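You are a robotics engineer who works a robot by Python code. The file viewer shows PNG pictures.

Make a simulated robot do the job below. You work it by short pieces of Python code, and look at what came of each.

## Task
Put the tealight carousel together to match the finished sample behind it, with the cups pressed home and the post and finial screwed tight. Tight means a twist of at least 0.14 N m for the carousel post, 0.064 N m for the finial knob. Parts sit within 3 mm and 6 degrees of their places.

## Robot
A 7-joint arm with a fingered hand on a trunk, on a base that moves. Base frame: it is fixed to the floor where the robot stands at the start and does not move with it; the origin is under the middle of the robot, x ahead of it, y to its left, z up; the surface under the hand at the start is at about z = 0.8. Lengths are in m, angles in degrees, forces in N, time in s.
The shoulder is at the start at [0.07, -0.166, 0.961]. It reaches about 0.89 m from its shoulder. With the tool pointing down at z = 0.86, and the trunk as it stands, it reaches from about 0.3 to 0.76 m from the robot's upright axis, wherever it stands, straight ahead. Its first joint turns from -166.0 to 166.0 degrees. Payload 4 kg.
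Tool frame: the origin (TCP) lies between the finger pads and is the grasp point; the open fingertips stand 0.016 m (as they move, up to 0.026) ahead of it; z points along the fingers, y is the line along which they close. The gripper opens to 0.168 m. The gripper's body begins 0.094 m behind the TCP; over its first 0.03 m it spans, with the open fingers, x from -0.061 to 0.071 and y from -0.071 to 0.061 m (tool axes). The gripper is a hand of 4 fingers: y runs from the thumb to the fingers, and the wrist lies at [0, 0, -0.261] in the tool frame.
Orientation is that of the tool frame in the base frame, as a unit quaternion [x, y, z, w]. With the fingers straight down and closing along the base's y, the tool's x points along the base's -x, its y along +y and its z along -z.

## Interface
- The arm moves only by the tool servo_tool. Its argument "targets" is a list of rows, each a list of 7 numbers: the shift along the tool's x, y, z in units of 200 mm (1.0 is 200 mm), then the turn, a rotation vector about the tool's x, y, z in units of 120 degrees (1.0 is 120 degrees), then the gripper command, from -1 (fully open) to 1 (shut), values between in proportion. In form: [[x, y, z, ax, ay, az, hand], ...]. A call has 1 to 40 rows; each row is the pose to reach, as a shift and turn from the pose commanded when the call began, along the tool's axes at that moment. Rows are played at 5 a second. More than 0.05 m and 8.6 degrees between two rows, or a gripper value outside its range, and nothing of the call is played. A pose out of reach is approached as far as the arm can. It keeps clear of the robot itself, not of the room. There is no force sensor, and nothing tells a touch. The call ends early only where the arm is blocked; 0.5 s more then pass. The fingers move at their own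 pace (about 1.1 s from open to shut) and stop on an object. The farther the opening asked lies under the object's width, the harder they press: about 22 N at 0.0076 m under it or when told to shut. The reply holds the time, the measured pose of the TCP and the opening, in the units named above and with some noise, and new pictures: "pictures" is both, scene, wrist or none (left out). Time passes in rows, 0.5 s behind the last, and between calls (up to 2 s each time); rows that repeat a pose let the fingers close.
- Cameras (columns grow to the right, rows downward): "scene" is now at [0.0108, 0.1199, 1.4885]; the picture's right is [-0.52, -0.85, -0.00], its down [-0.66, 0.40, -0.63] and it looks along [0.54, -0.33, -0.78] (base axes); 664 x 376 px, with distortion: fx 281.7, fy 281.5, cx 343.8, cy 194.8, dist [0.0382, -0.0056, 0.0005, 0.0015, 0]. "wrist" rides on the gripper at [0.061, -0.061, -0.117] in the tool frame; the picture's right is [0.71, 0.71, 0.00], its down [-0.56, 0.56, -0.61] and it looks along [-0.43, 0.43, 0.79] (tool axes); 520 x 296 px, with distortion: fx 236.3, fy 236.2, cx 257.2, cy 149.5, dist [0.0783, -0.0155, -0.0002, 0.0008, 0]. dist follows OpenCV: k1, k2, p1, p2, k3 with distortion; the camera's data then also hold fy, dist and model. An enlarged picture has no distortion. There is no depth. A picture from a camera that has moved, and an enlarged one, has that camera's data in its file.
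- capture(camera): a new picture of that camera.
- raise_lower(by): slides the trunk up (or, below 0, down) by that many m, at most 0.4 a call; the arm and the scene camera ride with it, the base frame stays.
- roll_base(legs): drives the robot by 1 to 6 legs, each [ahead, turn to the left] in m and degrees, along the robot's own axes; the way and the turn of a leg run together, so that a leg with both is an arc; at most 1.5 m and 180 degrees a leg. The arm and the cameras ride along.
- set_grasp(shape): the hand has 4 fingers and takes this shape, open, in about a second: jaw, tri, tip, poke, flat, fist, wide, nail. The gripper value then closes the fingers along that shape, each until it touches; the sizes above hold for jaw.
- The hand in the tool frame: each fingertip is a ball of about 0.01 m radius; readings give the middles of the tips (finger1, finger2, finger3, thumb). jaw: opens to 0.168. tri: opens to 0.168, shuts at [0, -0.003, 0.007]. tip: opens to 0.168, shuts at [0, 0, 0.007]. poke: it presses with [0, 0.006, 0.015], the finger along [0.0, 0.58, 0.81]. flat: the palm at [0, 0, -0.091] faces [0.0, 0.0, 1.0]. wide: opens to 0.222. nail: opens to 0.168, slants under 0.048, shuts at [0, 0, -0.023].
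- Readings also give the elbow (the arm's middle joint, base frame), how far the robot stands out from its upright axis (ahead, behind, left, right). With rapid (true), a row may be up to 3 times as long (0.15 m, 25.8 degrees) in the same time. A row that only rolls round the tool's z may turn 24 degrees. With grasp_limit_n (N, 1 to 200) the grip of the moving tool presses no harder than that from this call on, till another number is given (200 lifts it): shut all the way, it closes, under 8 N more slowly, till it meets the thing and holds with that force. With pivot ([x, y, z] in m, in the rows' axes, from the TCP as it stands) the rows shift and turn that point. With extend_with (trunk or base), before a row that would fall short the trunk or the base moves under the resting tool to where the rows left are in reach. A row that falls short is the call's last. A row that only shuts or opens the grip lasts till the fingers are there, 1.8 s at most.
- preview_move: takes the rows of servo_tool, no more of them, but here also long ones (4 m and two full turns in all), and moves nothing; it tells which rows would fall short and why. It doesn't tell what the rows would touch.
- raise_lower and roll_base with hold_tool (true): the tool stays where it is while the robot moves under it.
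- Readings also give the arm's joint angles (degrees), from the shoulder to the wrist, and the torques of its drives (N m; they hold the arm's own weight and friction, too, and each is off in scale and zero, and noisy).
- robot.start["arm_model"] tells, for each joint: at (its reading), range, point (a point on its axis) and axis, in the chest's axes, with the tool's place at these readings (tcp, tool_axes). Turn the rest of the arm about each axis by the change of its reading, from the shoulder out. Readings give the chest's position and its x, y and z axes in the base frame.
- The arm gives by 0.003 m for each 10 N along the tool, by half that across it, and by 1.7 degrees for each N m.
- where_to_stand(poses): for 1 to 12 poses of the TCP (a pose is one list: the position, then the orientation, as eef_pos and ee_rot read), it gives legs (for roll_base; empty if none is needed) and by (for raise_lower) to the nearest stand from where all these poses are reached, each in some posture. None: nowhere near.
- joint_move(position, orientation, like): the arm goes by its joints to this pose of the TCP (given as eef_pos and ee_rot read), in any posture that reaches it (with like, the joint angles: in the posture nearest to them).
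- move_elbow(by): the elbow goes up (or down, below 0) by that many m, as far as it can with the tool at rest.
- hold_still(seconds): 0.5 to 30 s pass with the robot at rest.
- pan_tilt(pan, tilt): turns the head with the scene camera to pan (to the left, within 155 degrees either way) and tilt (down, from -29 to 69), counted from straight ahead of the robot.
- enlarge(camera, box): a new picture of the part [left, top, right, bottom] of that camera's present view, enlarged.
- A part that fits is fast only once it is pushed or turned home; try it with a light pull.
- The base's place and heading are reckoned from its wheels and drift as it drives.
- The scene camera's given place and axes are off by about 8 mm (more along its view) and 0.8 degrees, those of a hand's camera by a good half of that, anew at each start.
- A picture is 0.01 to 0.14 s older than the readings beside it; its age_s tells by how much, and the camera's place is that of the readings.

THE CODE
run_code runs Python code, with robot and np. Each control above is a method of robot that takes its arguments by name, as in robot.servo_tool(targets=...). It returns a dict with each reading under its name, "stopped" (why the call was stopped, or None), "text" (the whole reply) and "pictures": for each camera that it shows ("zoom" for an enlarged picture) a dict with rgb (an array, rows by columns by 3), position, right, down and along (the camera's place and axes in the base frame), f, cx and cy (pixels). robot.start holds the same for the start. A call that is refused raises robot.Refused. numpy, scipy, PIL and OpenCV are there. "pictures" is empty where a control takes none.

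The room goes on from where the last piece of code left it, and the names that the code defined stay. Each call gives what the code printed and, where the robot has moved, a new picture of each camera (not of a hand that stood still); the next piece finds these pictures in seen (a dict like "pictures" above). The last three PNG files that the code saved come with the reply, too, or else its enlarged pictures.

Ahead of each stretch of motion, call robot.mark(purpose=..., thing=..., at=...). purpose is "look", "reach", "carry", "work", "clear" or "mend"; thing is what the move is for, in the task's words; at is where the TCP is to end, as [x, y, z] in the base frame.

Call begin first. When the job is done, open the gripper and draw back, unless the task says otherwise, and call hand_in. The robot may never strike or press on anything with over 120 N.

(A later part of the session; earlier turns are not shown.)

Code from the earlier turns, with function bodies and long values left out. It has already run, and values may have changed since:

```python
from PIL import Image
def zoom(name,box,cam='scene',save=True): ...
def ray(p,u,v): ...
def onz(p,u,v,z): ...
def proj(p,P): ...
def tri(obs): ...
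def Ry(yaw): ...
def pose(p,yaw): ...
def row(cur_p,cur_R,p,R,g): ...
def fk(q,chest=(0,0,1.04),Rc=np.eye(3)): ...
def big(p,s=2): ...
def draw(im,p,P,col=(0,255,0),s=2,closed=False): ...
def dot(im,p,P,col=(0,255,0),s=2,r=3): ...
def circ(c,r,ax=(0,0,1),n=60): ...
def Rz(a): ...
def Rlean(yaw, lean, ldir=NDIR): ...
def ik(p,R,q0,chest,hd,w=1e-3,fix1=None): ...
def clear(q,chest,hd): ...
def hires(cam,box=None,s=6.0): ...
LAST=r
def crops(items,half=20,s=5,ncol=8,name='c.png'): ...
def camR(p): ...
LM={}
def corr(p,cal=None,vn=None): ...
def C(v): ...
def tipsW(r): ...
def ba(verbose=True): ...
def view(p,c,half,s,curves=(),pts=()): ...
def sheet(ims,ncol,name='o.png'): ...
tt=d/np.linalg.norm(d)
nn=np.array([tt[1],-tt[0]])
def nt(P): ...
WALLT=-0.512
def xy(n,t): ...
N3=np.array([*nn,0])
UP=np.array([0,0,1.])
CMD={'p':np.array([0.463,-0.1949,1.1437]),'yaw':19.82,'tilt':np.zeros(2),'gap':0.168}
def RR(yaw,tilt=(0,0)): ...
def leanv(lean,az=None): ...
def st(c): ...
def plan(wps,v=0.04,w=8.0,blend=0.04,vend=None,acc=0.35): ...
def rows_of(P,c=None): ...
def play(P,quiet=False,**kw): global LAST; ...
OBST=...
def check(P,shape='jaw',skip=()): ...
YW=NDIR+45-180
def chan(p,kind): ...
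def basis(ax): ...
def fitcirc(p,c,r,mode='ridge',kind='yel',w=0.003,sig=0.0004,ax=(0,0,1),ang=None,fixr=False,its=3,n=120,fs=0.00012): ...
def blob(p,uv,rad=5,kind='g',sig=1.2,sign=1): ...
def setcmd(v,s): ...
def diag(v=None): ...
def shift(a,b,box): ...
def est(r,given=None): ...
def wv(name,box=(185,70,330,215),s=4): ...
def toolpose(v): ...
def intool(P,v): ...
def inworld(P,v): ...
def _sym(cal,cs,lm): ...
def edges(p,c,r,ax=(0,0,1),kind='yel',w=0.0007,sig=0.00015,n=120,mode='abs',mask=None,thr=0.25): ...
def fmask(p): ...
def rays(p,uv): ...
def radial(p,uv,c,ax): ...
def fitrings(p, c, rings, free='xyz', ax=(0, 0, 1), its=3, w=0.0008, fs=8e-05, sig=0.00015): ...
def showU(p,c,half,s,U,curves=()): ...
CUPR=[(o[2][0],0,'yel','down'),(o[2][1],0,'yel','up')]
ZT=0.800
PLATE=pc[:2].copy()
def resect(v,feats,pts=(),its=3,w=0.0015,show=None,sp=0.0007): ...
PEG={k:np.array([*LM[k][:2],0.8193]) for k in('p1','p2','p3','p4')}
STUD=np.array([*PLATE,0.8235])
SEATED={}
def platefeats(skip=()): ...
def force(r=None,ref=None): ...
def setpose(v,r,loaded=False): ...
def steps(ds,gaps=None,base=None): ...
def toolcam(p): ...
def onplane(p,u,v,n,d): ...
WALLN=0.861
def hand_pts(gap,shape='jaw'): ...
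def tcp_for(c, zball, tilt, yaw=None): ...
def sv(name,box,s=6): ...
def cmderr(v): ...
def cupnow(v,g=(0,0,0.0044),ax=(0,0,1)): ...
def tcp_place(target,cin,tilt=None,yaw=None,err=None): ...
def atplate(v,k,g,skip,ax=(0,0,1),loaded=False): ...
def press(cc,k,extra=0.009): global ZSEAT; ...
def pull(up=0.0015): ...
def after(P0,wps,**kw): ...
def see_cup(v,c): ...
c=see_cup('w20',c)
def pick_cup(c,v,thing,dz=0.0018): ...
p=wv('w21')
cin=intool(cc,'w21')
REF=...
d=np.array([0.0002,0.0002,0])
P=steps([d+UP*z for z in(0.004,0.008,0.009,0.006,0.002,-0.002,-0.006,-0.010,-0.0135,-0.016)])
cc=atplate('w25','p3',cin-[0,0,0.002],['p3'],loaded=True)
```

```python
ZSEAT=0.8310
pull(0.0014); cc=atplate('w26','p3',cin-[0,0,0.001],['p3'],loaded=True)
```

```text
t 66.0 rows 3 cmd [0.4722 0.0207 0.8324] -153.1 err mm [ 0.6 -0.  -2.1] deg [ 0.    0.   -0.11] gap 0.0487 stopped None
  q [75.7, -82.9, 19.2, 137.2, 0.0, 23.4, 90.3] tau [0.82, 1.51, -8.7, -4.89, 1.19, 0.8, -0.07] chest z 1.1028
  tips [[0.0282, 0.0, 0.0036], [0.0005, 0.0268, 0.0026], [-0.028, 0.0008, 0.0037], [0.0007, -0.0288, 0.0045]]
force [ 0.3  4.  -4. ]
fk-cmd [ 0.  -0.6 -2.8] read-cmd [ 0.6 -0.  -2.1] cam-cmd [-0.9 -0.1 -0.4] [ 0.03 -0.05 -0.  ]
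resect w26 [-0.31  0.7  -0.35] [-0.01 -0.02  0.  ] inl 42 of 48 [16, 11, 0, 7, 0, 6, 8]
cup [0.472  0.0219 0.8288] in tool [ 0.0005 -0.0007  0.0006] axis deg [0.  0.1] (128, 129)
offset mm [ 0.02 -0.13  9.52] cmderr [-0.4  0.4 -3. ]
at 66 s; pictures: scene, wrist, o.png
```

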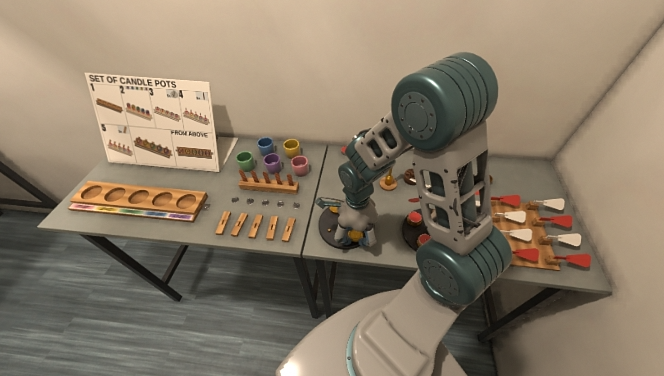

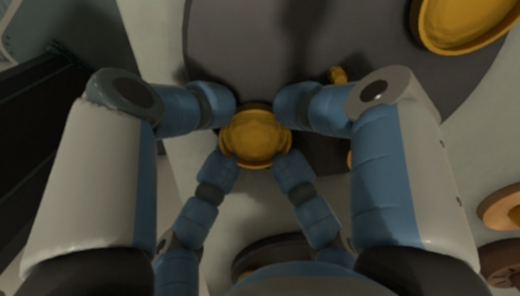

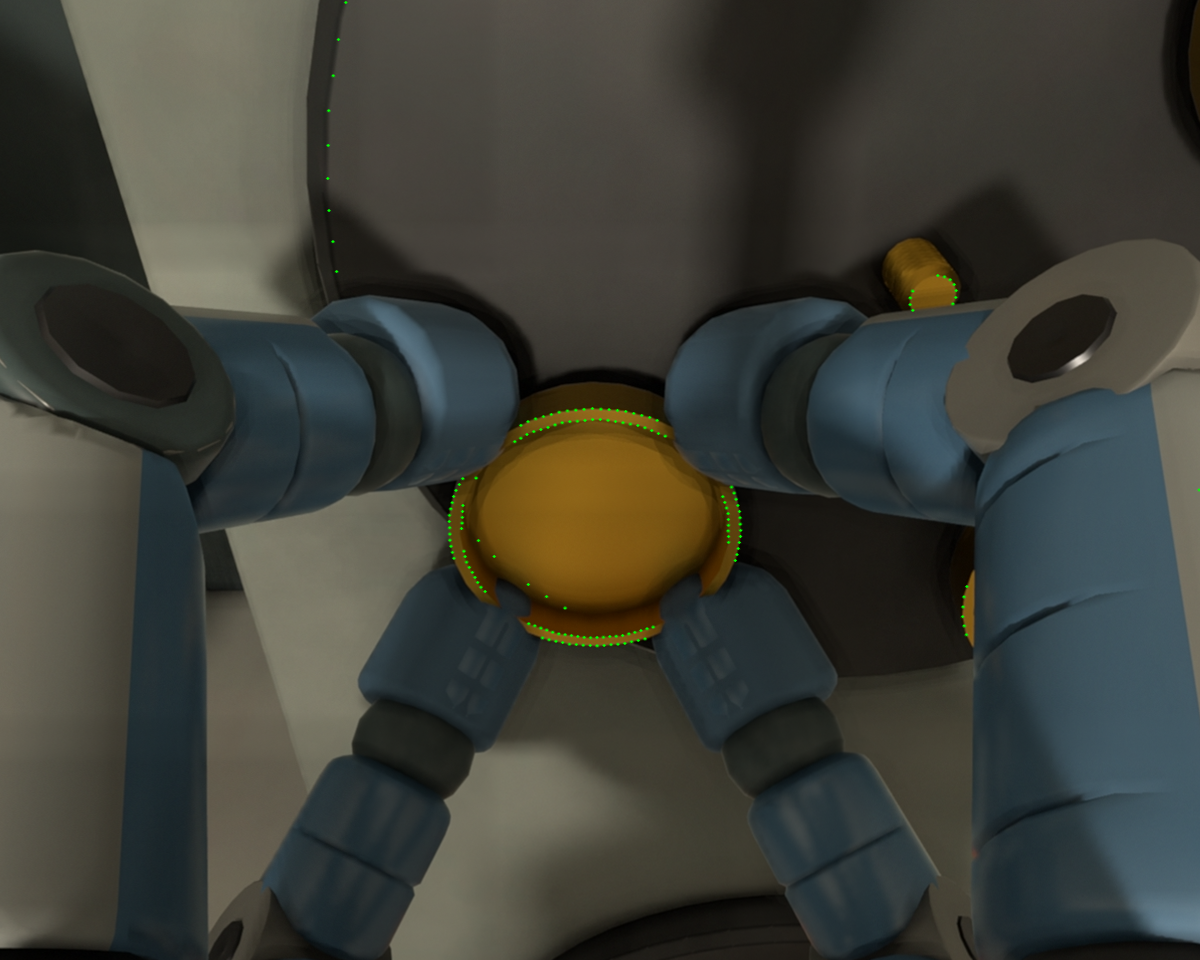

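```python
SEATED['p3']=np.array([*PEG['p3'][:2],0.8289])
ERRF=np.array([-0.0018,-0.0005,-0.0007])
c=np.array([0.6106,-0.4655,0.8168]); g=np.array([c[0],c[1],0.8186])-ERRF
P=after(steps([-0.0012,-0.001],[0.046,0.056]),[dict(d=[0,0,0.07],blend=0.04),dict(p=[0.55,-0.06,1.05],blend=0.08),dict(p=[0.62,-0.30,1.055],blend=0.08),dict(p=g+[0.0,0.012,0.10],blend=0.05),dict(p=g+[0,0,0.03],v=0.03)])
check(P); print(robot.preview_move(targets=rows_of(np.vstack([P,steps([-0.03],base=P[-1])])))['text'])
robot.mark(purpose='reach',thing='fourth cup',at=[float(x) for x in g])
r=play(P,grasp_limit_n=20)
c=see_cup('w27',c)
print(clear(np.array(LAST['joint angles']),LAST['chest position'],19.85))
```

```text
rows 24 {'table': (0.0144, 0), 'sample': (0.0286, 9)}
every row is in reach
fingertips at the last pose, as now bent (base frame): [[0.636, -0.453, 0.816], [0.624, -0.49, 0.817], [0.586, -0.479, 0.816], [0.598, -0.44, 0.815]]
t 71.7 rows 24 cmd [ 0.6124 -0.465   0.8493] -153.1 err mm [-0.6 -1.9  1.6] deg [ 0.    0.   -0.11] gap 0.056 stopped None
  q [81.7, -19.8, 64.2, 47.9, 0.1, 68.0, 20.9] tau [0.1, -0.43, -15.91, -9.07, 0.05, 0.01, 0.05] chest z 1.1033
  tips [[0.0371, 0.0, 0.007], [0.0002, 0.0374, 0.0067], [-0.0366, -0.0001, 0.006], [0.0001, -0.0367, 0.0074]]
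fk-cmd [-1.3 -2.1  0.6] read-cmd [-0.6 -1.9  1.6] cam-cmd [-0.4 -0.4 -0.7] [-0.01 -0.05  0.03]
[ 0.6105 -0.4658  0.8161] (212, 218) vs [-0.1 -0.3 -0.7] cmderr [-1.1 -2.2  0.7]
{'sample': 0.073, 'post': 0.25, 'mine': 0.154}
at 72 s; pictures: scene, wrist, o.png
```

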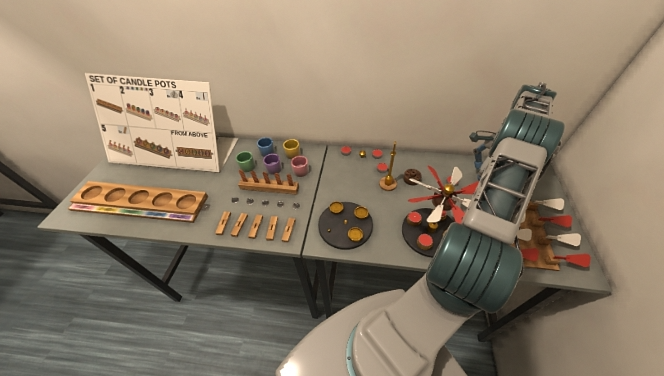

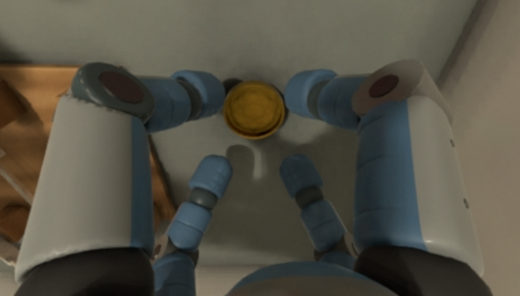

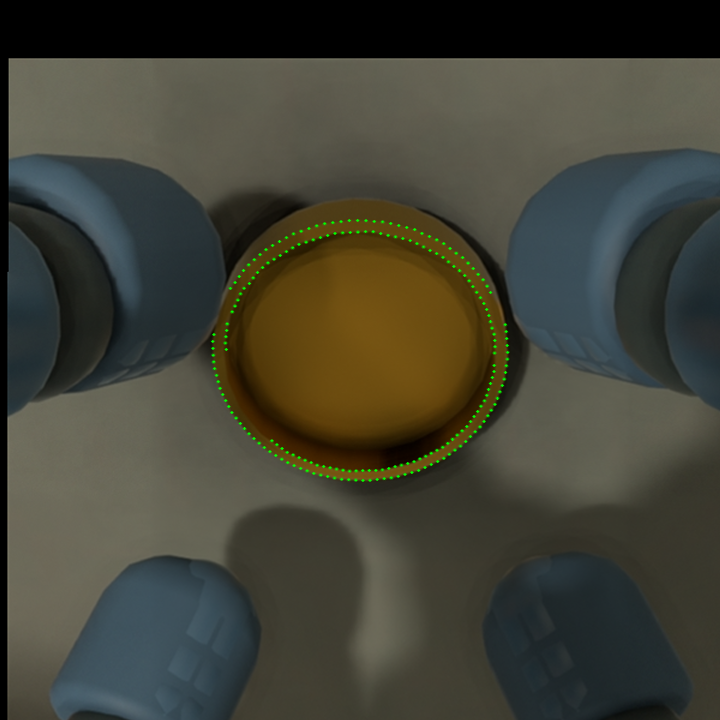

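```python
pick_cup(c,'w27','fourth cup',dz=0.0015)
p=wv('w28'); cc=cupnow('w28',(0,0,0.0015)); cin=intool(cc,'w28')
sheet([showU(p,cc,(280,280),1.0,fitrings.U)],1,'a.png')
if LAST['finger_gap']>0.041:
    ERRP=np.array([-0.0006,0.0006,-0.0015])
    h=tcp_place([*PEG['p4'][:2],0.8193+0.0177+0.004],cin)
    P=plan([dict(d=np.array([0.0,0.015,0.09]),blend=0.05),dict(p=[0.62,-0.30,1.06],blend=0.08),dict(p=[0.57,-0.03,1.055],blend=0.08),dict(p=h+[0.004,-0.008,0.08],blend=0.04),dict(p=h,v=0.025)])
    check(P); print(robot.preview_move(targets=rows_of(P))['text'])
    robot.mark(purpose='carry',thing='fourth cup',at=[float(x) for x in h])
    r=play(P,grasp_limit_n=20); REF=LAST
    cc=atplate('w29','p4',cin,['p4'])
```

```text
rows 11 {'table': (0.0001, 7)}
t 75.0 rows 11 cmd [ 0.6097 -0.463   0.8449] -153.1 err mm [-0.3 -1.4  0.5] deg [-0.11 -0.03 -0.11] gap 0.0478 stopped None
  q [81.5, -19.6, 63.4, 50.4, 0.1, 66.2, 20.9] tau [-0.06, 0.54, -15.96, -10.09, -0.04, 0.16, -0.03] chest z 1.1032
  tips [[0.0269, -0.0001, 0.004], [0.0, 0.0265, 0.0039], [-0.0283, 0.0, 0.0045], [-0.0002, -0.0287, 0.004]]
cup [ 0.6088 -0.465   0.8439] in tool [-0.0008 -0.0001  0.0012] axis deg [0.1 0.4] (110, 117)
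rows 23 {'table': (0.0269, 22), 'sample': (0.0434, 10)}
every row is in reach
fingertips at the last pose, as now bent (base frame): [[0.532, 0.106, 0.839], [0.52, 0.069, 0.839], [0.483, 0.081, 0.838], [0.494, 0.119, 0.839]]
t 80.1 rows 23 cmd [0.5083 0.0943 0.8437] -153.1 err mm [-0.6  1.3 -2.8] deg [-0.14  0.08 -0.11] gap 0.048 stopped None
  q [65.5, -80.8, 22.5, 127.2, 0.1, 30.4, 98.2] tau [0.17, -0.13, -9.28, -5.84, -0.1, 0.03, -0.03] chest z 1.1023
  tips [[0.0269, -0.0001, 0.004], [0.0, 0.0265, 0.0039], [-0.0275, 0.0003, 0.0041], [-0.0007, -0.0287, 0.0043]]
fk-cmd [-0.1  0.6 -2.8] read-cmd [-0.6  1.3 -2.8] cam-cmd [-0.3 -1.3  0. ] [ 0.12 -0.05 -0.01]
resect w29 [ 0.46 -0.26  0.12] [ 0.01 -0.02 -0.09] inl 171 of 175 [36, 0, 11, 9, 9, 9, 52, 49]
cup [0.508  0.0943 0.8402] in tool [-0.0004 -0.      0.0007] axis deg [ 0.3 -0.1] (112, 119)
offset mm [ 1.03 -0.27 20.91] cmderr [ 0.   0.1 -2.7]
at 80 s; pictures: scene, wrist, a.png, o.png
```

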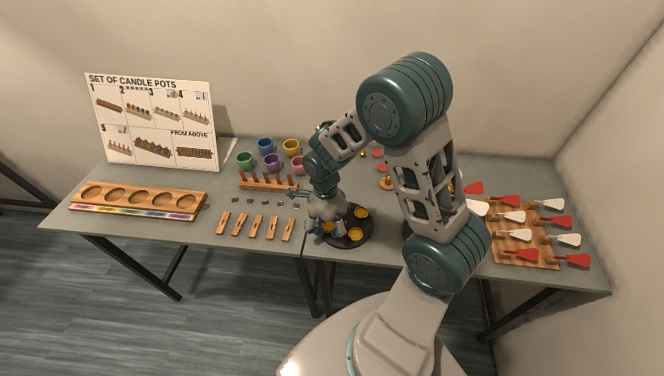

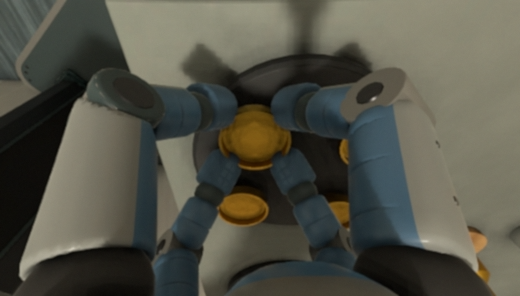

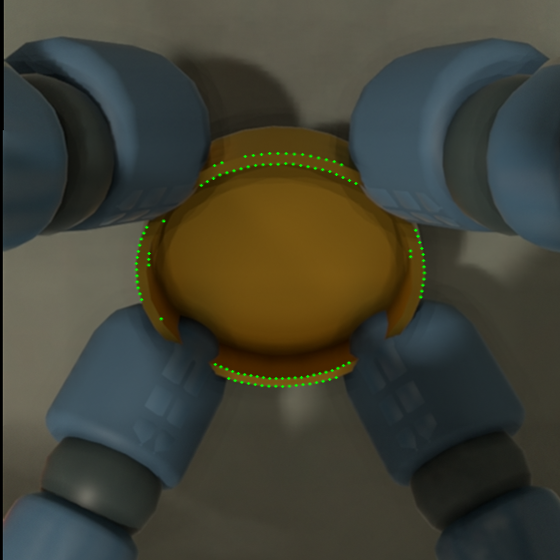

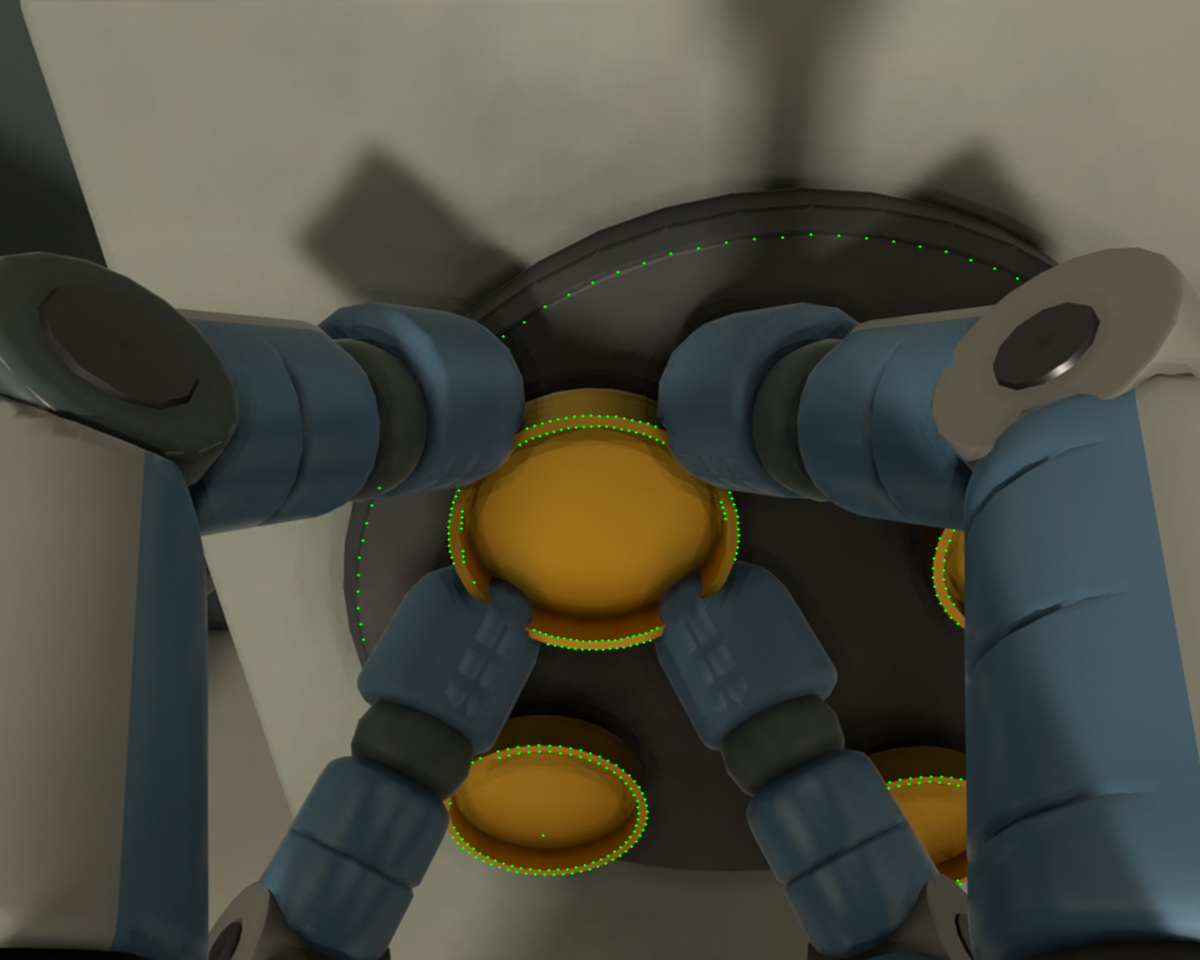

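```python
press(cc,'p4',extra=0.0135)
cc=atplate('w30','p4',cin-[0,0,0.002],['p4'],loaded=True)
if abs(cc[2]-0.8289)<0.0006:
    ZSEAT=0.8289+(cin[2]-0.0003)+0.0016
    pull(0.0013); cc=atplate('w31','p4',cin,['p4'],loaded=True)
```

```text
t 81.9 rows 7 cmd [0.5073 0.0945 0.8189] -153.1 err mm [-0.6 -0.5  8.1] deg [ 0.05 -0.22 -0.11] gap 0.0487 stopped None
  q [65.2, -80.6, 25.2, 127.6, 0.1, 27.0, 98.3] tau [-0.52, 0.07, -2.36, 0.59, -0.44, 0.15, 0.0] chest z 1.1027
  tips [[0.0269, -0.0001, 0.004], [0.0, 0.0265, 0.0039], [-0.0275, 0.0003, 0.0041], [-0.0007, -0.0287, 0.0043]]
force [ 4.1  1.  20.7]
fk-cmd [ 0.1 -0.2  7.3] read-cmd [-0.6 -0.5  8.1] cam-cmd [-0.1 -0.2 -0.4] [ 0.08 -0.02 -0.03]
resect w30 [0.2  0.02 0.15] [-0.    0.03 -0.3 ] inl 173 of 182 [30, 10, 5, 6, 4, 4, 63, 60]
cup [0.507  0.0945 0.8288] in tool [-0.0001 -0.0003 -0.0023] axis deg [0.1 0.1] (153, 158)
offset mm [ 0.07 -0.09  9.5 ] cmderr [-0.1 -0.3  7.6]
t 82.7 rows 3 cmd [0.5073 0.0945 0.8327] -153.1 err mm [-0.3 -1.  -2.8] deg [-0.14  0.08 -0.11] gap 0.0494 stopped None
  q [65.1, -80.4, 24.2, 127.8, 0.1, 28.0, 98.2] tau [0.2, 0.81, -10.47, -5.4, 0.4, 0.72, -0.02] chest z 1.1032
  tips [[0.0269, -0.0001, 0.004], [0.0, 0.0265, 0.0039], [-0.0273, -0.0007, 0.0038], [-0.0007, -0.0287, 0.0043]]
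force [ 1.2  2.2 -5.4]
fk-cmd [-0.1 -0.4 -2. ] read-cmd [-0.3 -1.  -2.8] cam-cmd [ 0.1  0.3 -0.1] [ 0.01 -0.02  0.06]
resect w31 [-0.12  0.05 -1.16] [ 0.02  0.06 -0.19] inl 164 of 182 [32, 7, 3, 10, 4, 7, 59, 60]
cup [0.507  0.0944 0.8288] in tool [ 0.0001 -0.0005  0.0003] axis deg [-0.1  0.1] (113, 115)
offset mm [ 0.02 -0.11  9.5 ] cmderr [-0.2 -0.5 -3.6]
at 83 s; pictures: scene, wrist, o.png
```

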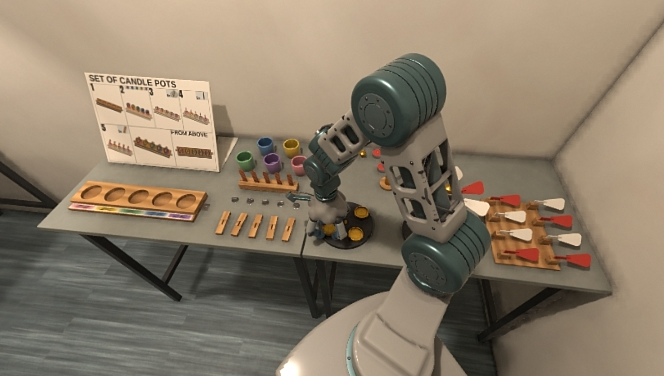

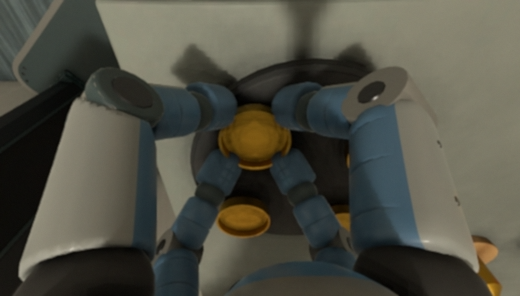

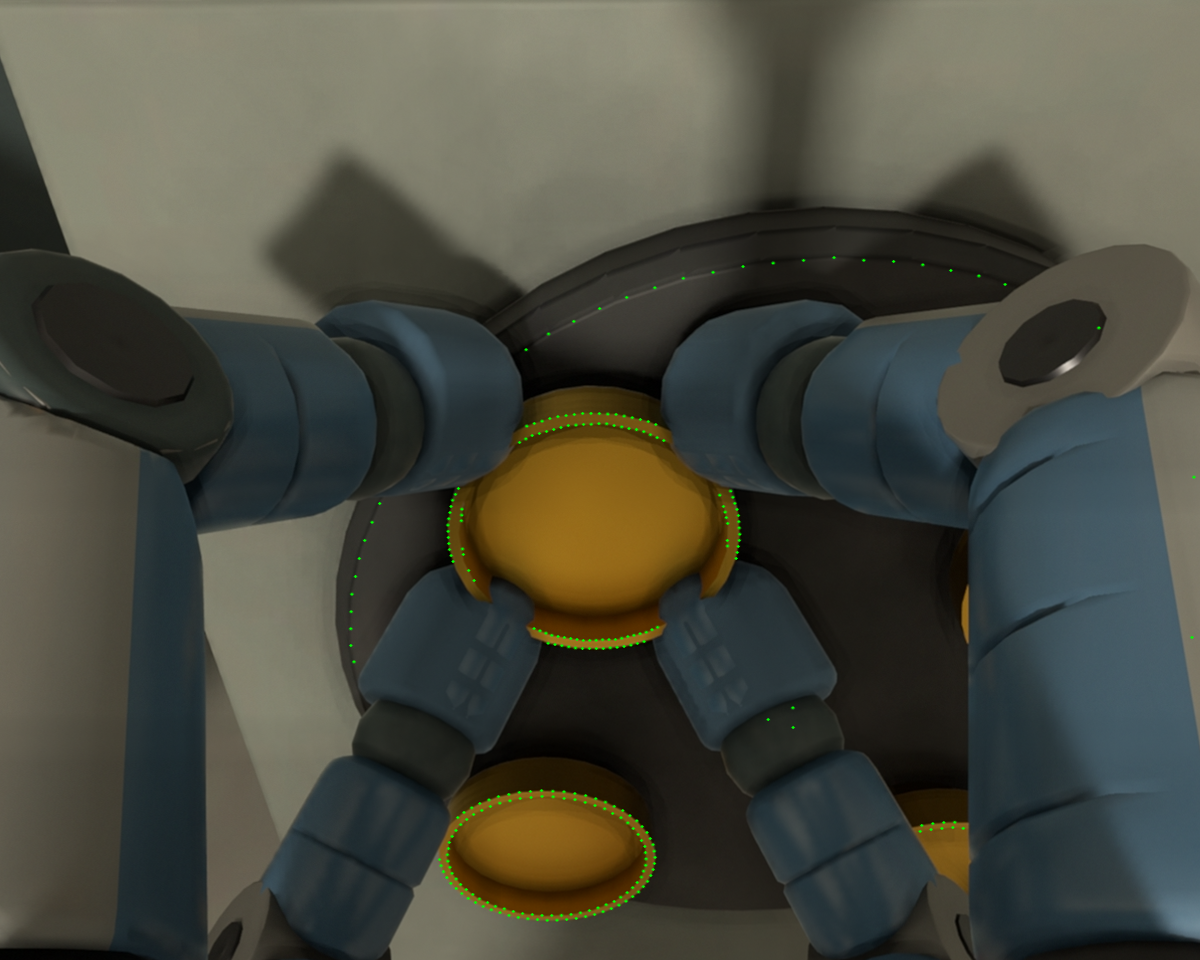

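```python
SEATED['p4']=np.array([*PEG['p4'][:2],0.8289])
OBST.update(stand=(LM['post'][:2].copy(),0.031,0.79,0.809),foot=(LM['post'][:2].copy(),0.014,0.8,0.85),hub=(LM['hub'][:2].copy(),0.03,0.79,0.836),fin=(LM['fin'][:2].copy(),0.012,0.79,0.833))
for k in('t1','t2','t3','t4'): OBST[k]=(LM[k][:2].copy(),0.019,0.79,0.8145)
for k in SEATED: OBST[k]=(SEATED[k][:2].copy(),0.0218,0.821,0.829)
ERRF=np.array([-0.001,-0.0005,-0.0005])
g=np.array([*LM['t3'][:2],0.8175])-ERRF
P=after(steps([-0.0012,-0.001],[0.046,0.054]),[dict(d=[0,0,0.06],blend=0.04),dict(p=[0.68,0.02,0.93],blend=0.06),dict(p=g+[0.012,0.035,0.07],yaw=YW+10,gap=0.05,blend=0.03),dict(p=g+[0.002,0.001,0.028],v=0.025)])
check(np.vstack([P,steps([[-0.002,-0.001,-0.028]],base=P[-1])]),skip=['p4']); print(robot.preview_move(targets=rows_of(P))['text'])
robot.mark(purpose='reach',thing='tealight',at=[float(x) for x in g])
r=play(P)
TLR=[(0.0186,0,'g','ridge')]
def see_tl(v,c,box=(180,50,340,215),free='xy',show=True):
    p=wv(v,box); diag(v)
    c0=fitcirc(p,c,0.0186,kind='g',sig=0.0003,w=0.003,fixr=True)[0]
    o=fitrings(p,c0,TLR,free,sig=0.0002); print(o[0],np.degrees(o[1][:2]).round(1),o[2],o[3],'vs',((o[0]-c)*1e3).round(1),'in tool',intool(o[0],v),'cmderr',(cmderr(v)*1e3).round(1))
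    if show: sheet([showU(p,o[0],(300,300),1.2,fitrings.U)],1)
    see_tl.ax=o[1]; return o[0]
c=see_tl('w32',LM['t3']-[0,0,0.003],free='xyr')
```

```text
rows 17 {'wall': (0.049, 15), 'table': (0.0012, 16), 'post': (0.0021, 12), 'stand': (0.0099, 16), 'foot': (0.0181, 16), 'hub': (0.0185, 16), 'fin': (0.0176, 16), 't2': (0.0193, 16), 't3': (0.0046, 16), 'p1': (0.0207, 1), 'p2': (0.0342, 1), 'p3': (0.021, 1)}
every row is in reach
fingertips at the last pose, as now bent (base frame): [[0.759, -0.12, 0.842], [0.754, -0.158, 0.842], [0.716, -0.152, 0.842], [0.721, -0.114, 0.842]]
t 86.7 rows 16 cmd [ 0.7385 -0.135   0.846 ] -143.1 err mm [-3.4 -0.8  0.1] deg [-0.15  0.07 -0.21] gap 0.0488 stopped None
  q [66.4, -40.5, 51.9, 72.6, 0.3, 55.5, 47.0] tau [0.35, -0.08, -14.72, -8.3, -0.07, -0.02, 0.01] chest z 1.1049
  tips [[0.0345, 0.0003, 0.0065], [0.0, 0.0335, 0.0069], [-0.035, -0.0005, 0.0074], [0.0001, -0.034, 0.0067]]
fk-cmd [-3.3 -1.9 -0.9] read-cmd [-3.4 -0.8  0.1] cam-cmd [-0.4 -0.6 -0.3] [0.08 0.02 0.07]
[ 0.7348 -0.1369  0.8144] [0. 0.] [0.0187] (120, 120) vs [-0.6 -0.4  0. ] in tool [-0.0003  0.0002  0.031 ] cmderr [-3.5 -1.6 -0.6]
at 87 s; pictures: scene, wrist, o.png
```

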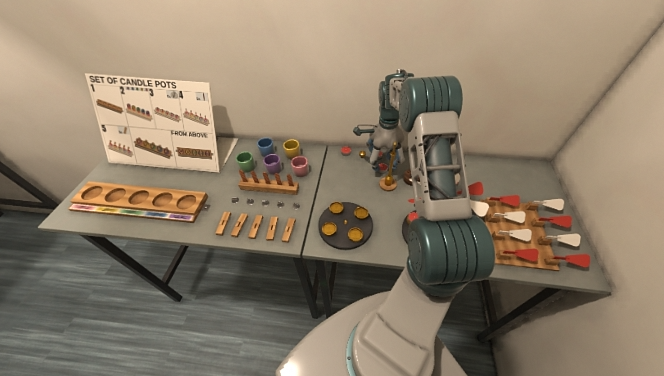

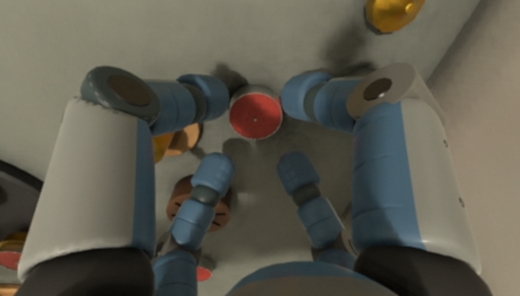

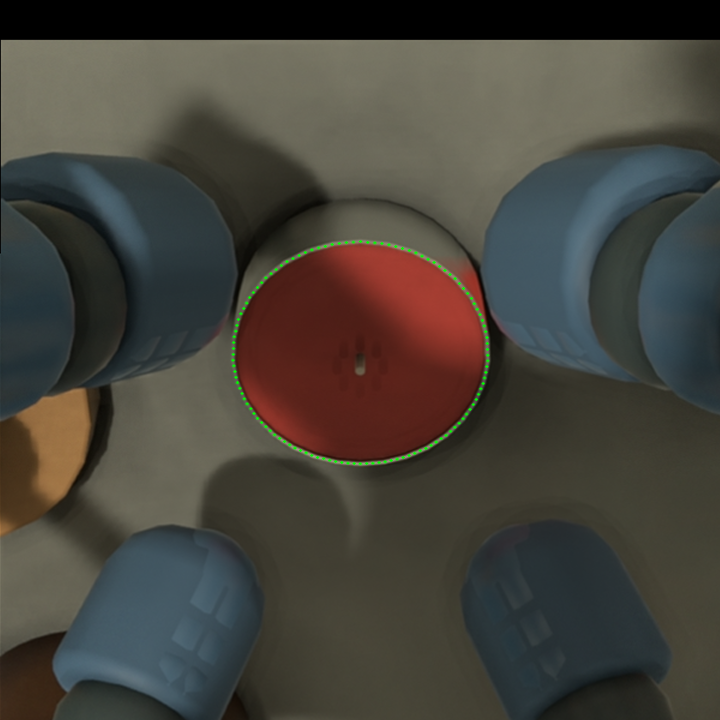

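```python
p=sv('s5',(370,130,410,200))
sheet([view(p,LM['post']-[0,0,0.095],(120,170),2,pts=[LM['post'],[*LM['post'][:2],0.85]],curves=[circ([*LM['post'][:2],0.808],0.03,n=40)])],1,'a.png')
def pick_tl(c,v,thing='tealight',dz=0.003,away=np.zeros(3)):
    g=np.array([c[0],c[1],c[2]+dz])-cmderr(v)
    P=plan([dict(p=g+[0,0,0.012],blend=0.008),dict(p=g)],v=0.015)
    P=np.vstack([P,steps([0,0,0,0.004,0.014,UP*0.028+away],[0.043,0.038,0.033,0.033,0.033,0.033],P[-1])]); check(P)
    robot.mark(purpose='reach',thing=thing,at=[float(x) for x in g])
    play(P,grasp_limit_n=10)
pick_tl(c,'w32',away=N3*0.003)
wv('w33'); cc=see_tl('w33',inworld([0,0,0.003],'w33'),free='xyzt'); cin=intool(cc,'w33')
```

```text
rows 10 {'wall': (0.0489, 9), 'table': (0.0012, 6), 'post': (0.0101, 1), 'stand': (0.0114, 3), 'foot': (0.0187, 6), 'hub': (0.0196, 3), 'fin': (0.0161, 3), 't2': (0.0182, 3), 't3': (-0.0057, 7)}
t 90.2 rows 10 cmd [ 0.7412 -0.1363  0.846 ] -143.1 err mm [-0.4 -1.8  1.3] deg [-0.15  0.07 -0.21] gap 0.0385 stopped None
  q [64.9, -38.7, 52.4, 71.5, 0.3, 56.2, 46.6] tau [-0.38, 0.5, -14.1, -9.25, 0.06, 0.13, -0.02] chest z 1.1048
  tips [[0.0259, 0.0002, 0.0058], [0.0004, 0.025, 0.0043], [-0.0266, -0.0004, 0.0066], [-0.0007, -0.0259, 0.0054]]
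fk-cmd [-1.1 -0.3 -0.3] read-cmd [-0.4 -1.8  1.3] cam-cmd [-0.6 -0.4  0.2] [ 0.08 -0.03 -0.02]
[ 0.7401 -0.1373  0.8437] [ 0.4 -0.2] [0.0186] (59, 59) vs [-0.1  0.2  0.2] in tool [ 0.     -0.0002  0.0028] cmderr [-1.  -1.2  0.5]
at 90 s; pictures: scene, wrist, a.png, o.png
```

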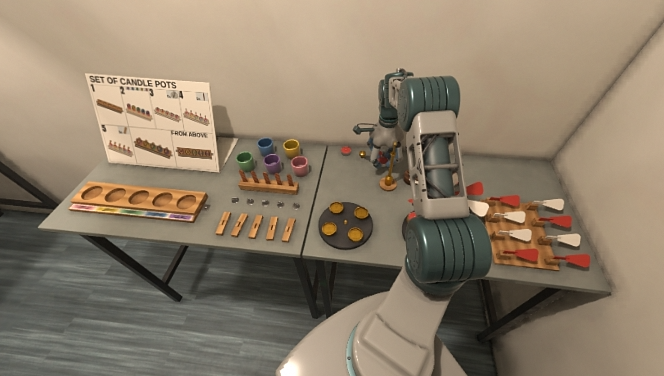

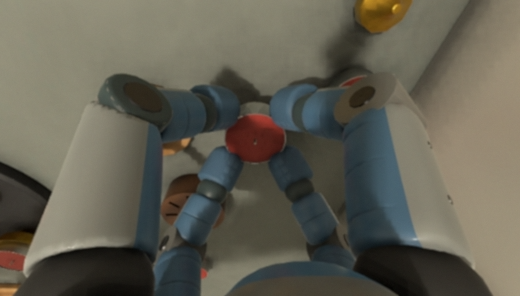

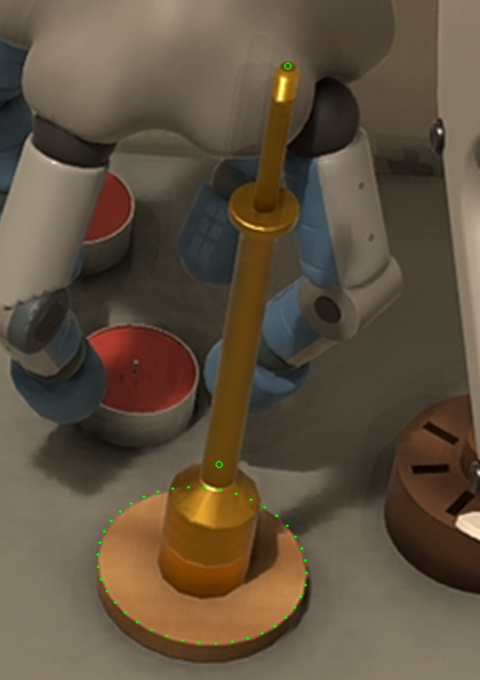

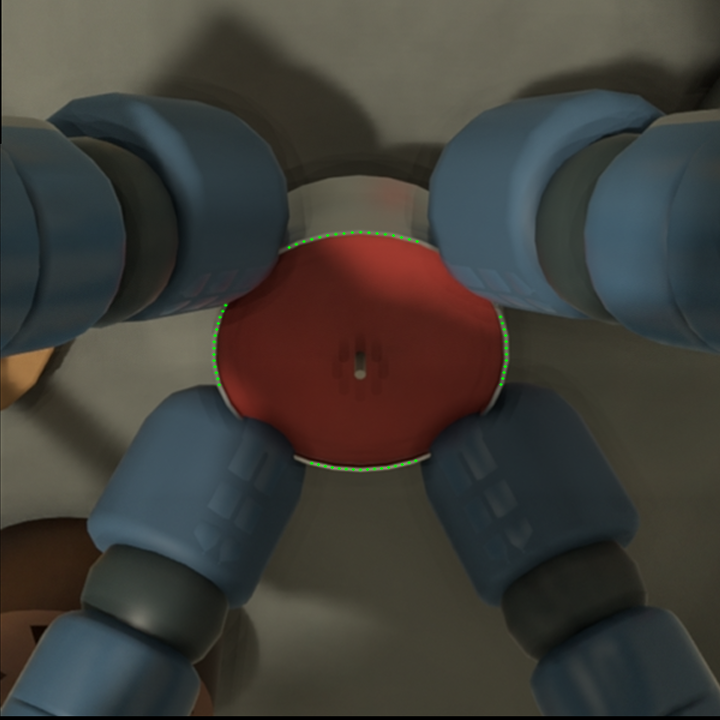

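```python
p=sv('s6',(312,190,380,255))
for k in SEATED:
    o=fitrings(p,SEATED[k],CUPR,'xy',sig=0.0003); print(k,((o[0]-SEATED[k])*1e3).round(2),o[3])
o=fitrings(p,STUD-[0,0,0.0002],[(0.003,0,'yel','down')],'xy',sig=0.0003); print('stud',((o[0]-STUD)*1e3).round(2))
def check(P,shape='jaw',skip=(),need=None):
    res={}
    P=np.vstack([st(CMD),P]); P=np.array([P[i]+(P[i+1]-P[i])*u for i in range(len(P)-1) for u in(0.25,0.5,0.75,1)])
    for j,s in enumerate(P):
        H=hand_pts(s[6],shape); W=RR(s[3],s[4:6]).apply(H[:,:3])+s[:3]; rad=H[:,3]
        d={'wall':(WALLN-W[:,:2]@nn-rad).min(),'rwall':(W[:,:2]@tt-WALLT-rad).min(),'table':(W[:,2]-rad-ZT).min()}
        for k,(c,r,z0,z1) in OBST.items():
            if k in skip: continue
            a=np.linalg.norm(W[:,:2]-c,axis=1)-r; b=np.maximum(z0-W[:,2],W[:,2]-z1)
            d[k]=(np.where((a<0)&(b<0),np.maximum(a,b),np.hypot(np.maximum(a,0),np.maximum(b,0)))-rad).min()
        for k in d:
            if k not in res or d[k]<res[k][0]: res[k]=(round(float(d[k]),4),j//4)
    print('rows',len(P)//4,{k:v for k,v in res.items() if v[0]<0.035})
    if need is not None:
        bad={k:v for k,v in res.items() if k!='table' and v[0]<need}
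        assert not bad,bad
del OBST['t3']
TLH=0.0149; ZFLOOR=0.8233
def P3(n,t,z): return np.array([*xy(n,t),z])
ERRP=np.array([-0.0008,-0.0003,-0.001])
h=tcp_place([*SEATED['p1'][:2],0.8289+TLH+0.004],cin,yaw=YW)
P=plan([dict(p=P3(0.765,0.135,0.89),blend=0.04),dict(p=P3(0.72,0.225,0.90),yaw=YW,blend=0.06),dict(p=h+[0.01,0,0.035],blend=0.03),dict(p=h,v=0.02)])
check(P,need=0.008)
robot.mark(purpose='carry',thing='tealight',at=[float(x) for x in h])
r=play(P)
def tl_at(v,k,cin,vis,ax=(0,0,1)):
    p=wv(v,(100,0,440,260),4); diag(v)
    F=platefeats()+[(SEATED[j],r,kd,m) for j in vis for r,_,kd,m in CUPR[:1]]
    p=resect(v,F,w=0.002,its=4,sp=0.001)
    c0=fitcirc(p,inworld(cin,v),0.0186,kind='g',sig=0.0003,w=0.002,fixr=True,ax=ax)[0]; o=fitrings(p,c0,TLR,'xyzt',sig=0.0002,ax=ax)
    bot=o[0]-o[1]*TLH; print('in tool',intool(o[0],v),'axis',np.degrees(o[1][:2]).round(1),o[3],'bottom off mm',((bot-SEATED[k])*1e3).round(2),'cmderr',(cmderr(v)*1e3).round(1))
    sheet([showU(p,(660,500),(640,480),1.0,np.vstack([resect.U,fitrings.U]))],1); return bot
bot=tl_at('w34','p1',cin,['p1','p2','p3','p4'])
```

```text
p1 [ 0.03 -0.32  0.  ] (183, 196)
p2 [ 0.18 -0.34  0.  ] (195, 205)
p3 [-0.03 -0.55  0.  ] (195, 196)
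p4 [-0.23 -0.35  0.  ] (188, 189)
stud [ 0.02 -0.45 -0.2 ]
rows 12 {'table': (0.0323, 0), 'post': (0.0148, 0), 'foot': (0.03, 0), 'fin': (0.0336, 1), 't2': (0.0311, 0), 'p1': (0.0063, 11), 'p2': (0.033, 11), 'p4': (0.0333, 11)}
Traceback (most recent call last):
  File "code61", line 27, in <module>
    check(P,need=0.008)
    ~~~~~^^^^^^^^^^^^^^
  File "code61", line 20, in check
    assert not bad,bad
           ^^^^^^^
AssertionError: {'p1': (0.0063, 11)}
at 90 s; pictures: 524_zoom.png, 525_zoom.png
```

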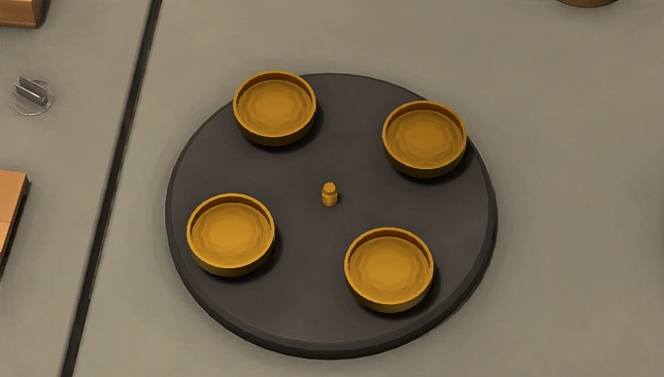

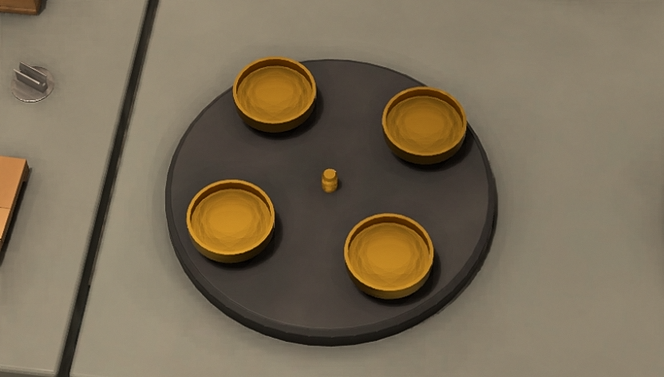

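```python
def move_plate(dxy,dyaw):
    global PLATE,STUD
    R=Rz(dyaw); c=np.array([*PLATE,0]); d=np.array([*dxy,0])
    for D in(PEG,SEATED):
        for k in D: D[k]=R.apply(D[k]-c)+c+d
    PLATE=PLATE+np.array(dxy); STUD=STUD+d
    for k in SEATED: OBST[k]=(SEATED[k][:2].copy(),*OBST[k][1:])
move_plate([0,-0.0004],0.17)
def tl_at(v,k,cin,vis,ax=(0,0,1)):
    p=wv(v,(100,0,440,260),4); diag(v)
    F=platefeats()+[(SEATED[j],r,kd,m) for j in vis for r,_,kd,m in CUPR[:1]]
    p=resect(v,F,w=0.002,its=4,sp=0.001)
    c0=fitcirc(p,inworld(cin,v),0.0186,kind='g',sig=0.0003,w=0.002,fixr=True,ax=ax)[0]; o=fitrings(p,c0,TLR,'xyzt',sig=0.0002,ax=ax)
    bot=o[0]-o[1]*TLH; print('in tool',intool(o[0],v),'axis',np.degrees(o[1][:2]).round(1),o[3],'bottom off mm',((bot-SEATED[k])*1e3).round(2),'cmderr',(cmderr(v)*1e3).round(1))
    sheet([showU(p,(660,500),(640,480),1.0,np.vstack([resect.U,fitrings.U]))],1); return bot
check(P,skip=['p1'],need=0.008)
robot.mark(purpose='carry',thing='tealight',at=[float(x) for x in h])
r=play(P)
bot=tl_at('w34','p1',cin,['p1','p2','p3','p4'])
```

```text
rows 12 {'table': (0.0323, 0), 'post': (0.0148, 0), 'foot': (0.03, 0), 'fin': (0.0336, 1), 't2': (0.0311, 0), 'p2': (0.0333, 11), 'p4': (0.0334, 11)}
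t 93.1 rows 12 cmd [0.5803 0.0598 0.8516] -153.1 err mm [ 0.7 -1.3 -0.1] deg [-0.39  0.14  0.14] gap 0.0385 stopped None
  q [67.8, -72.1, 28.9, 113.4, 0.2, 38.0, 86.9] tau [0.04, 0.23, -10.62, -7.12, -0.18, 0.08, -0.01] chest z 1.1045
  tips [[0.0259, 0.0002, 0.0058], [0.0004, 0.025, 0.0043], [-0.0266, -0.0004, 0.0066], [-0.0007, -0.0259, 0.0054]]
fk-cmd [-1.1 -0.6 -0.3] read-cmd [ 0.7 -1.3 -0.1] cam-cmd [-1.  -0.3  0.4] [0.04 0.05 0.06]
resect w34 [-0.08 -0.5  -0.57] [-0.    0.01  0.02] inl 146 of 155 [35, 17, 15, 47, 21, 20]
in tool [ 0.0003 -0.0003  0.0026] axis [ 0.4 -0. ] (57, 57) bottom off mm [ 0.15 -0.88  4.69] cmderr [-0.7 -1.6 -0.6]
at 93 s; pictures: scene, wrist, o.png
```

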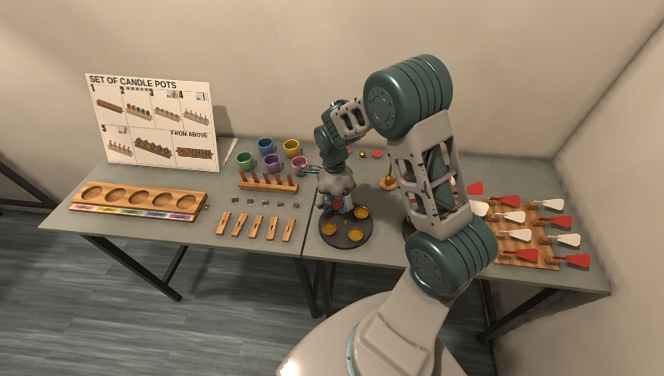

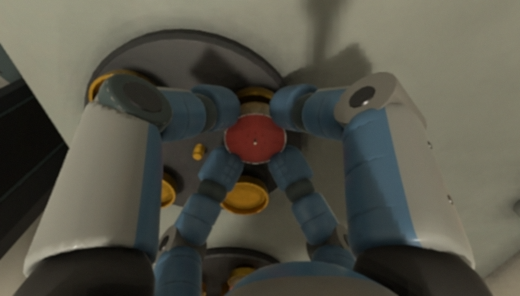

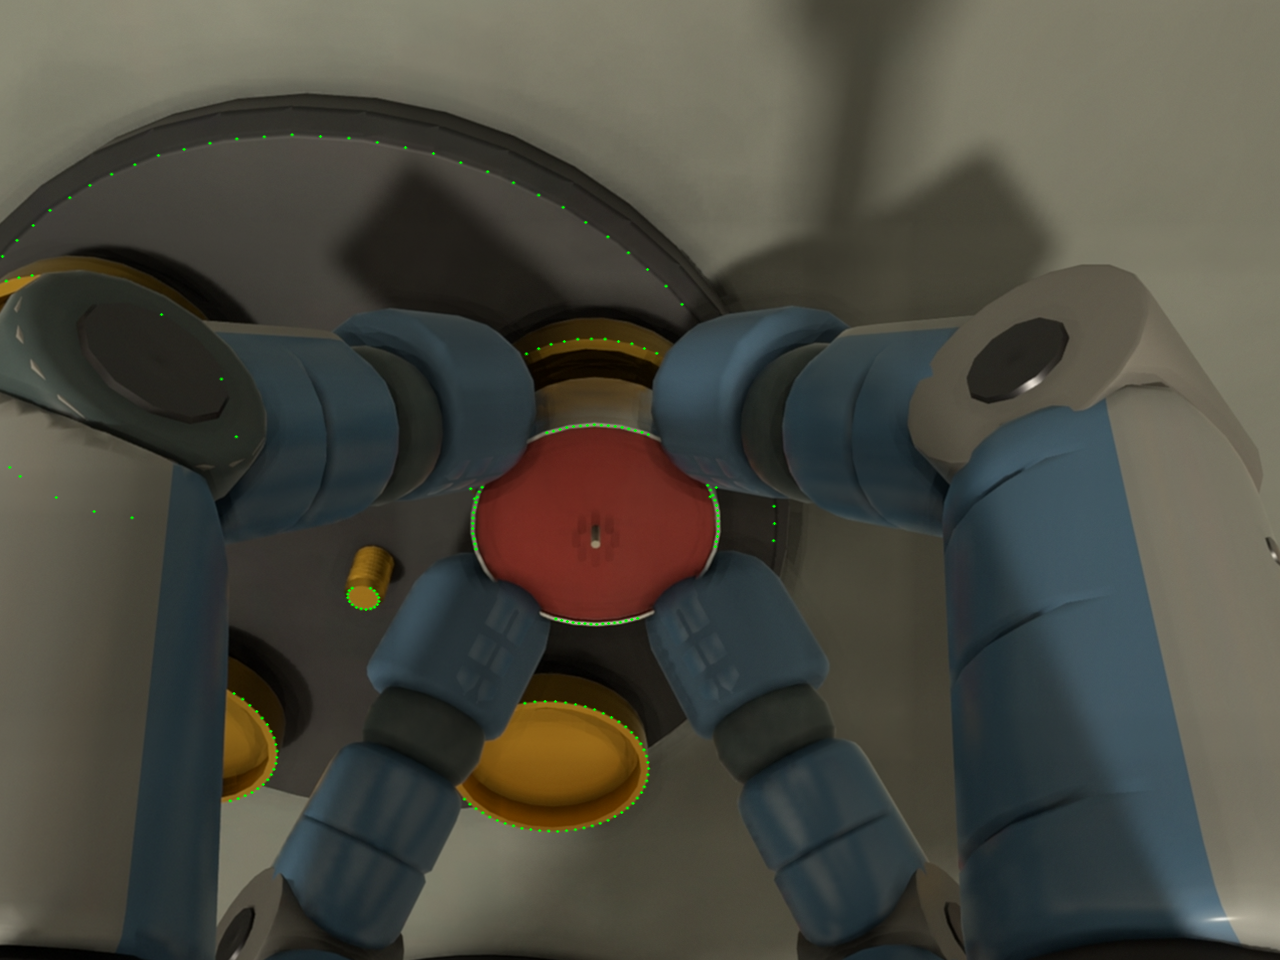

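```python
def set_tl(bot,k,gopen=0.05,sink=0.0033):
    d=np.array([*(SEATED[k][:2]-bot[:2]),0]); gz=bot[2]-0.8289; g=CMD['gap']
    P=steps([d*0.8-UP*gz*0.4,d-UP*gz*0.85,d-UP*(gz+0.002),d-UP*(gz+sink),d-UP*(gz+sink),d-UP*(gz+sink-0.0005)],[g,g,g,g,(g+gopen)/2,gopen])
    return P
P0=set_tl(bot,'p1')
robot.mark(purpose='carry',thing='tealight',at=[float(x) for x in P0[-1][:3]])
play(P0)
OBST['p1']=(SEATED['p1'][:2].copy(),0.0218,0.821,0.842)
ERRF=np.array([-0.0015,-0.0008,-0.0003])
g=np.array([*(LM['t1'][:2]-nn*0.028),0.8174])-ERRF
P=plan([dict(d=[0,0,0.05],blend=0.035),dict(p=g+[-0.03,0.01,0.075],gap=0.069,blend=0.04),dict(p=g+[0,0,0.025]-N3*0.002,v=0.025)])
check(np.vstack([P,steps([N3*0.002-UP*0.025],base=P[-1])]),skip=['p1'],need=0.002)
robot.mark(purpose='reach',thing='second tealight',at=[float(x) for x in g])
r=play(P)
c=see_tl('w35',LM['t1']-[0,0,0.003],box=(200,40,400,215))
p=sv('s7',(312,190,380,255)); Image.fromarray(p['rgb']).save('a.png')
```

```text
t 95.3 rows 6 cmd [0.5801 0.0607 0.8441] -153.1 err mm [-0.6 -0.4 -0.6] deg [-0.39  0.14  0.14] gap 0.0488 stopped None
  q [67.5, -72.0, 30.1, 113.6, 0.2, 36.6, 87.1] tau [-0.14, -0.03, -10.34, -6.75, -0.06, -0.01, 0.02] chest z 1.1045
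  tips [[0.0338, 0.0005, 0.007], [0.0004, 0.0349, 0.0077], [-0.0341, 0.0001, 0.0075], [-0.0002, -0.0338, 0.0063]]
rows 12 {'wall': (0.0083, 11), 'table': (0.0009, 11), 'fin': (0.0162, 11), 't1': (0.0013, 11), 'p2': (0.0284, 0), 'p4': (0.0276, 0)}
Traceback (most recent call last):
  File "code63", line 12, in <module>
    check(np.vstack([P,steps([N3*0.002-UP*0.025],base=P[-1])]),skip=['p1'],need=0.002)
    ~~~~~^^^^^^^^^^^^^^^^^^^^^^^^^^^^^^^^^^^^^^^^^^^^^^^^^^^^^^^^^^^^^^^^^^^^^^^^^^^^^
  File "code61", line 20, in check
    assert not bad,bad
           ^^^^^^^
AssertionError: {'t1': (0.0013, 11)}
at 95 s; pictures: scene, wrist
```

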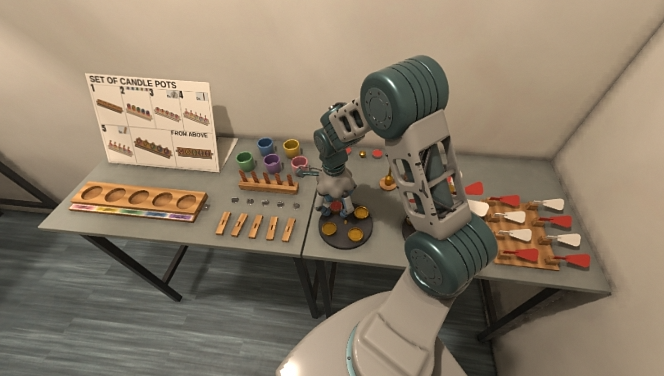

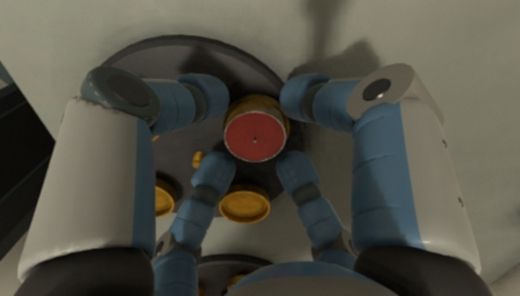

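```python
bot=tl_at('w35','p1',(0,0,0.005),['p1','p2','p3','p4'])
Image.open('o.png').save('a.png')
P=plan([dict(d=[0,0,0.05],blend=0.035),dict(p=g+[-0.03,0.01,0.075],gap=0.072,blend=0.04),dict(p=g+[0,0,0.025]-N3*0.002,v=0.025)])
check(np.vstack([P,steps([N3*0.002-UP*0.025],base=P[-1])]),skip=['p1'],need=0.002)
if abs(bot[2]-ZFLOOR)<0.001:
    robot.mark(purpose='reach',thing='second tealight',at=[float(x) for x in g])
    r=play(P)
    c=see_tl('w36',LM['t1']-[0,0,0.003],box=(200,40,400,215))
```

```text
fk-cmd [-1.3  0.  -1.1] read-cmd [-0.6 -0.4 -0.6] cam-cmd [ 0.1 -0.5 -0. ] [0.06 0.02 0.04]
resect w35 [-0.22 -0.51 -0.46] [-0.03  0.02  0.04] inl 180 of 192 [33, 10, 42, 64, 25, 18]
in tool [ 0.0002 -0.0005  0.0045] axis [-0.   0.1] (120, 120) bottom off mm [-0.44  0.85 -5.51] cmderr [-1.1 -0.9 -1.4]
rows 12 {'wall': (0.0081, 11), 'table': (0.0009, 11), 'fin': (0.0163, 11), 't1': (0.0025, 11), 'p2': (0.0284, 0), 'p4': (0.0276, 0)}
t 98.0 rows 11 cmd [ 0.8241 -0.015   0.8427] -153.1 err mm [-0.7  0.6  1.1] deg [-0.28  0.17  0.14] gap 0.07 stopped None
  q [42.9, -24.8, 65.7, 46.5, 0.5, 67.9, 64.1] tau [0.32, -0.29, -15.98, -9.21, 0.06, -0.06, 0.04] chest z 1.1048
  tips [[0.0451, 0.0007, 0.0076], [-0.0005, 0.0444, 0.0077], [-0.0449, 0.0004, 0.0066], [-0.0004, -0.0447, 0.0068]]
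fk-cmd [-0.8  0.4  1.7] read-cmd [-0.7  0.6  1.1] cam-cmd [ 0.3 -0.2 -0.3] [ 0.04 -0.08 -0.02]
[ 0.8507 -0.026   0.8143] [0. 0.] [0.0186] (60, 96) vs [-0.5 -1.   0. ] in tool [0.019  0.0225 0.0296] cmderr [-0.5  0.5  1.2]
at 98 s; pictures: scene, wrist, a.png, o.png
```

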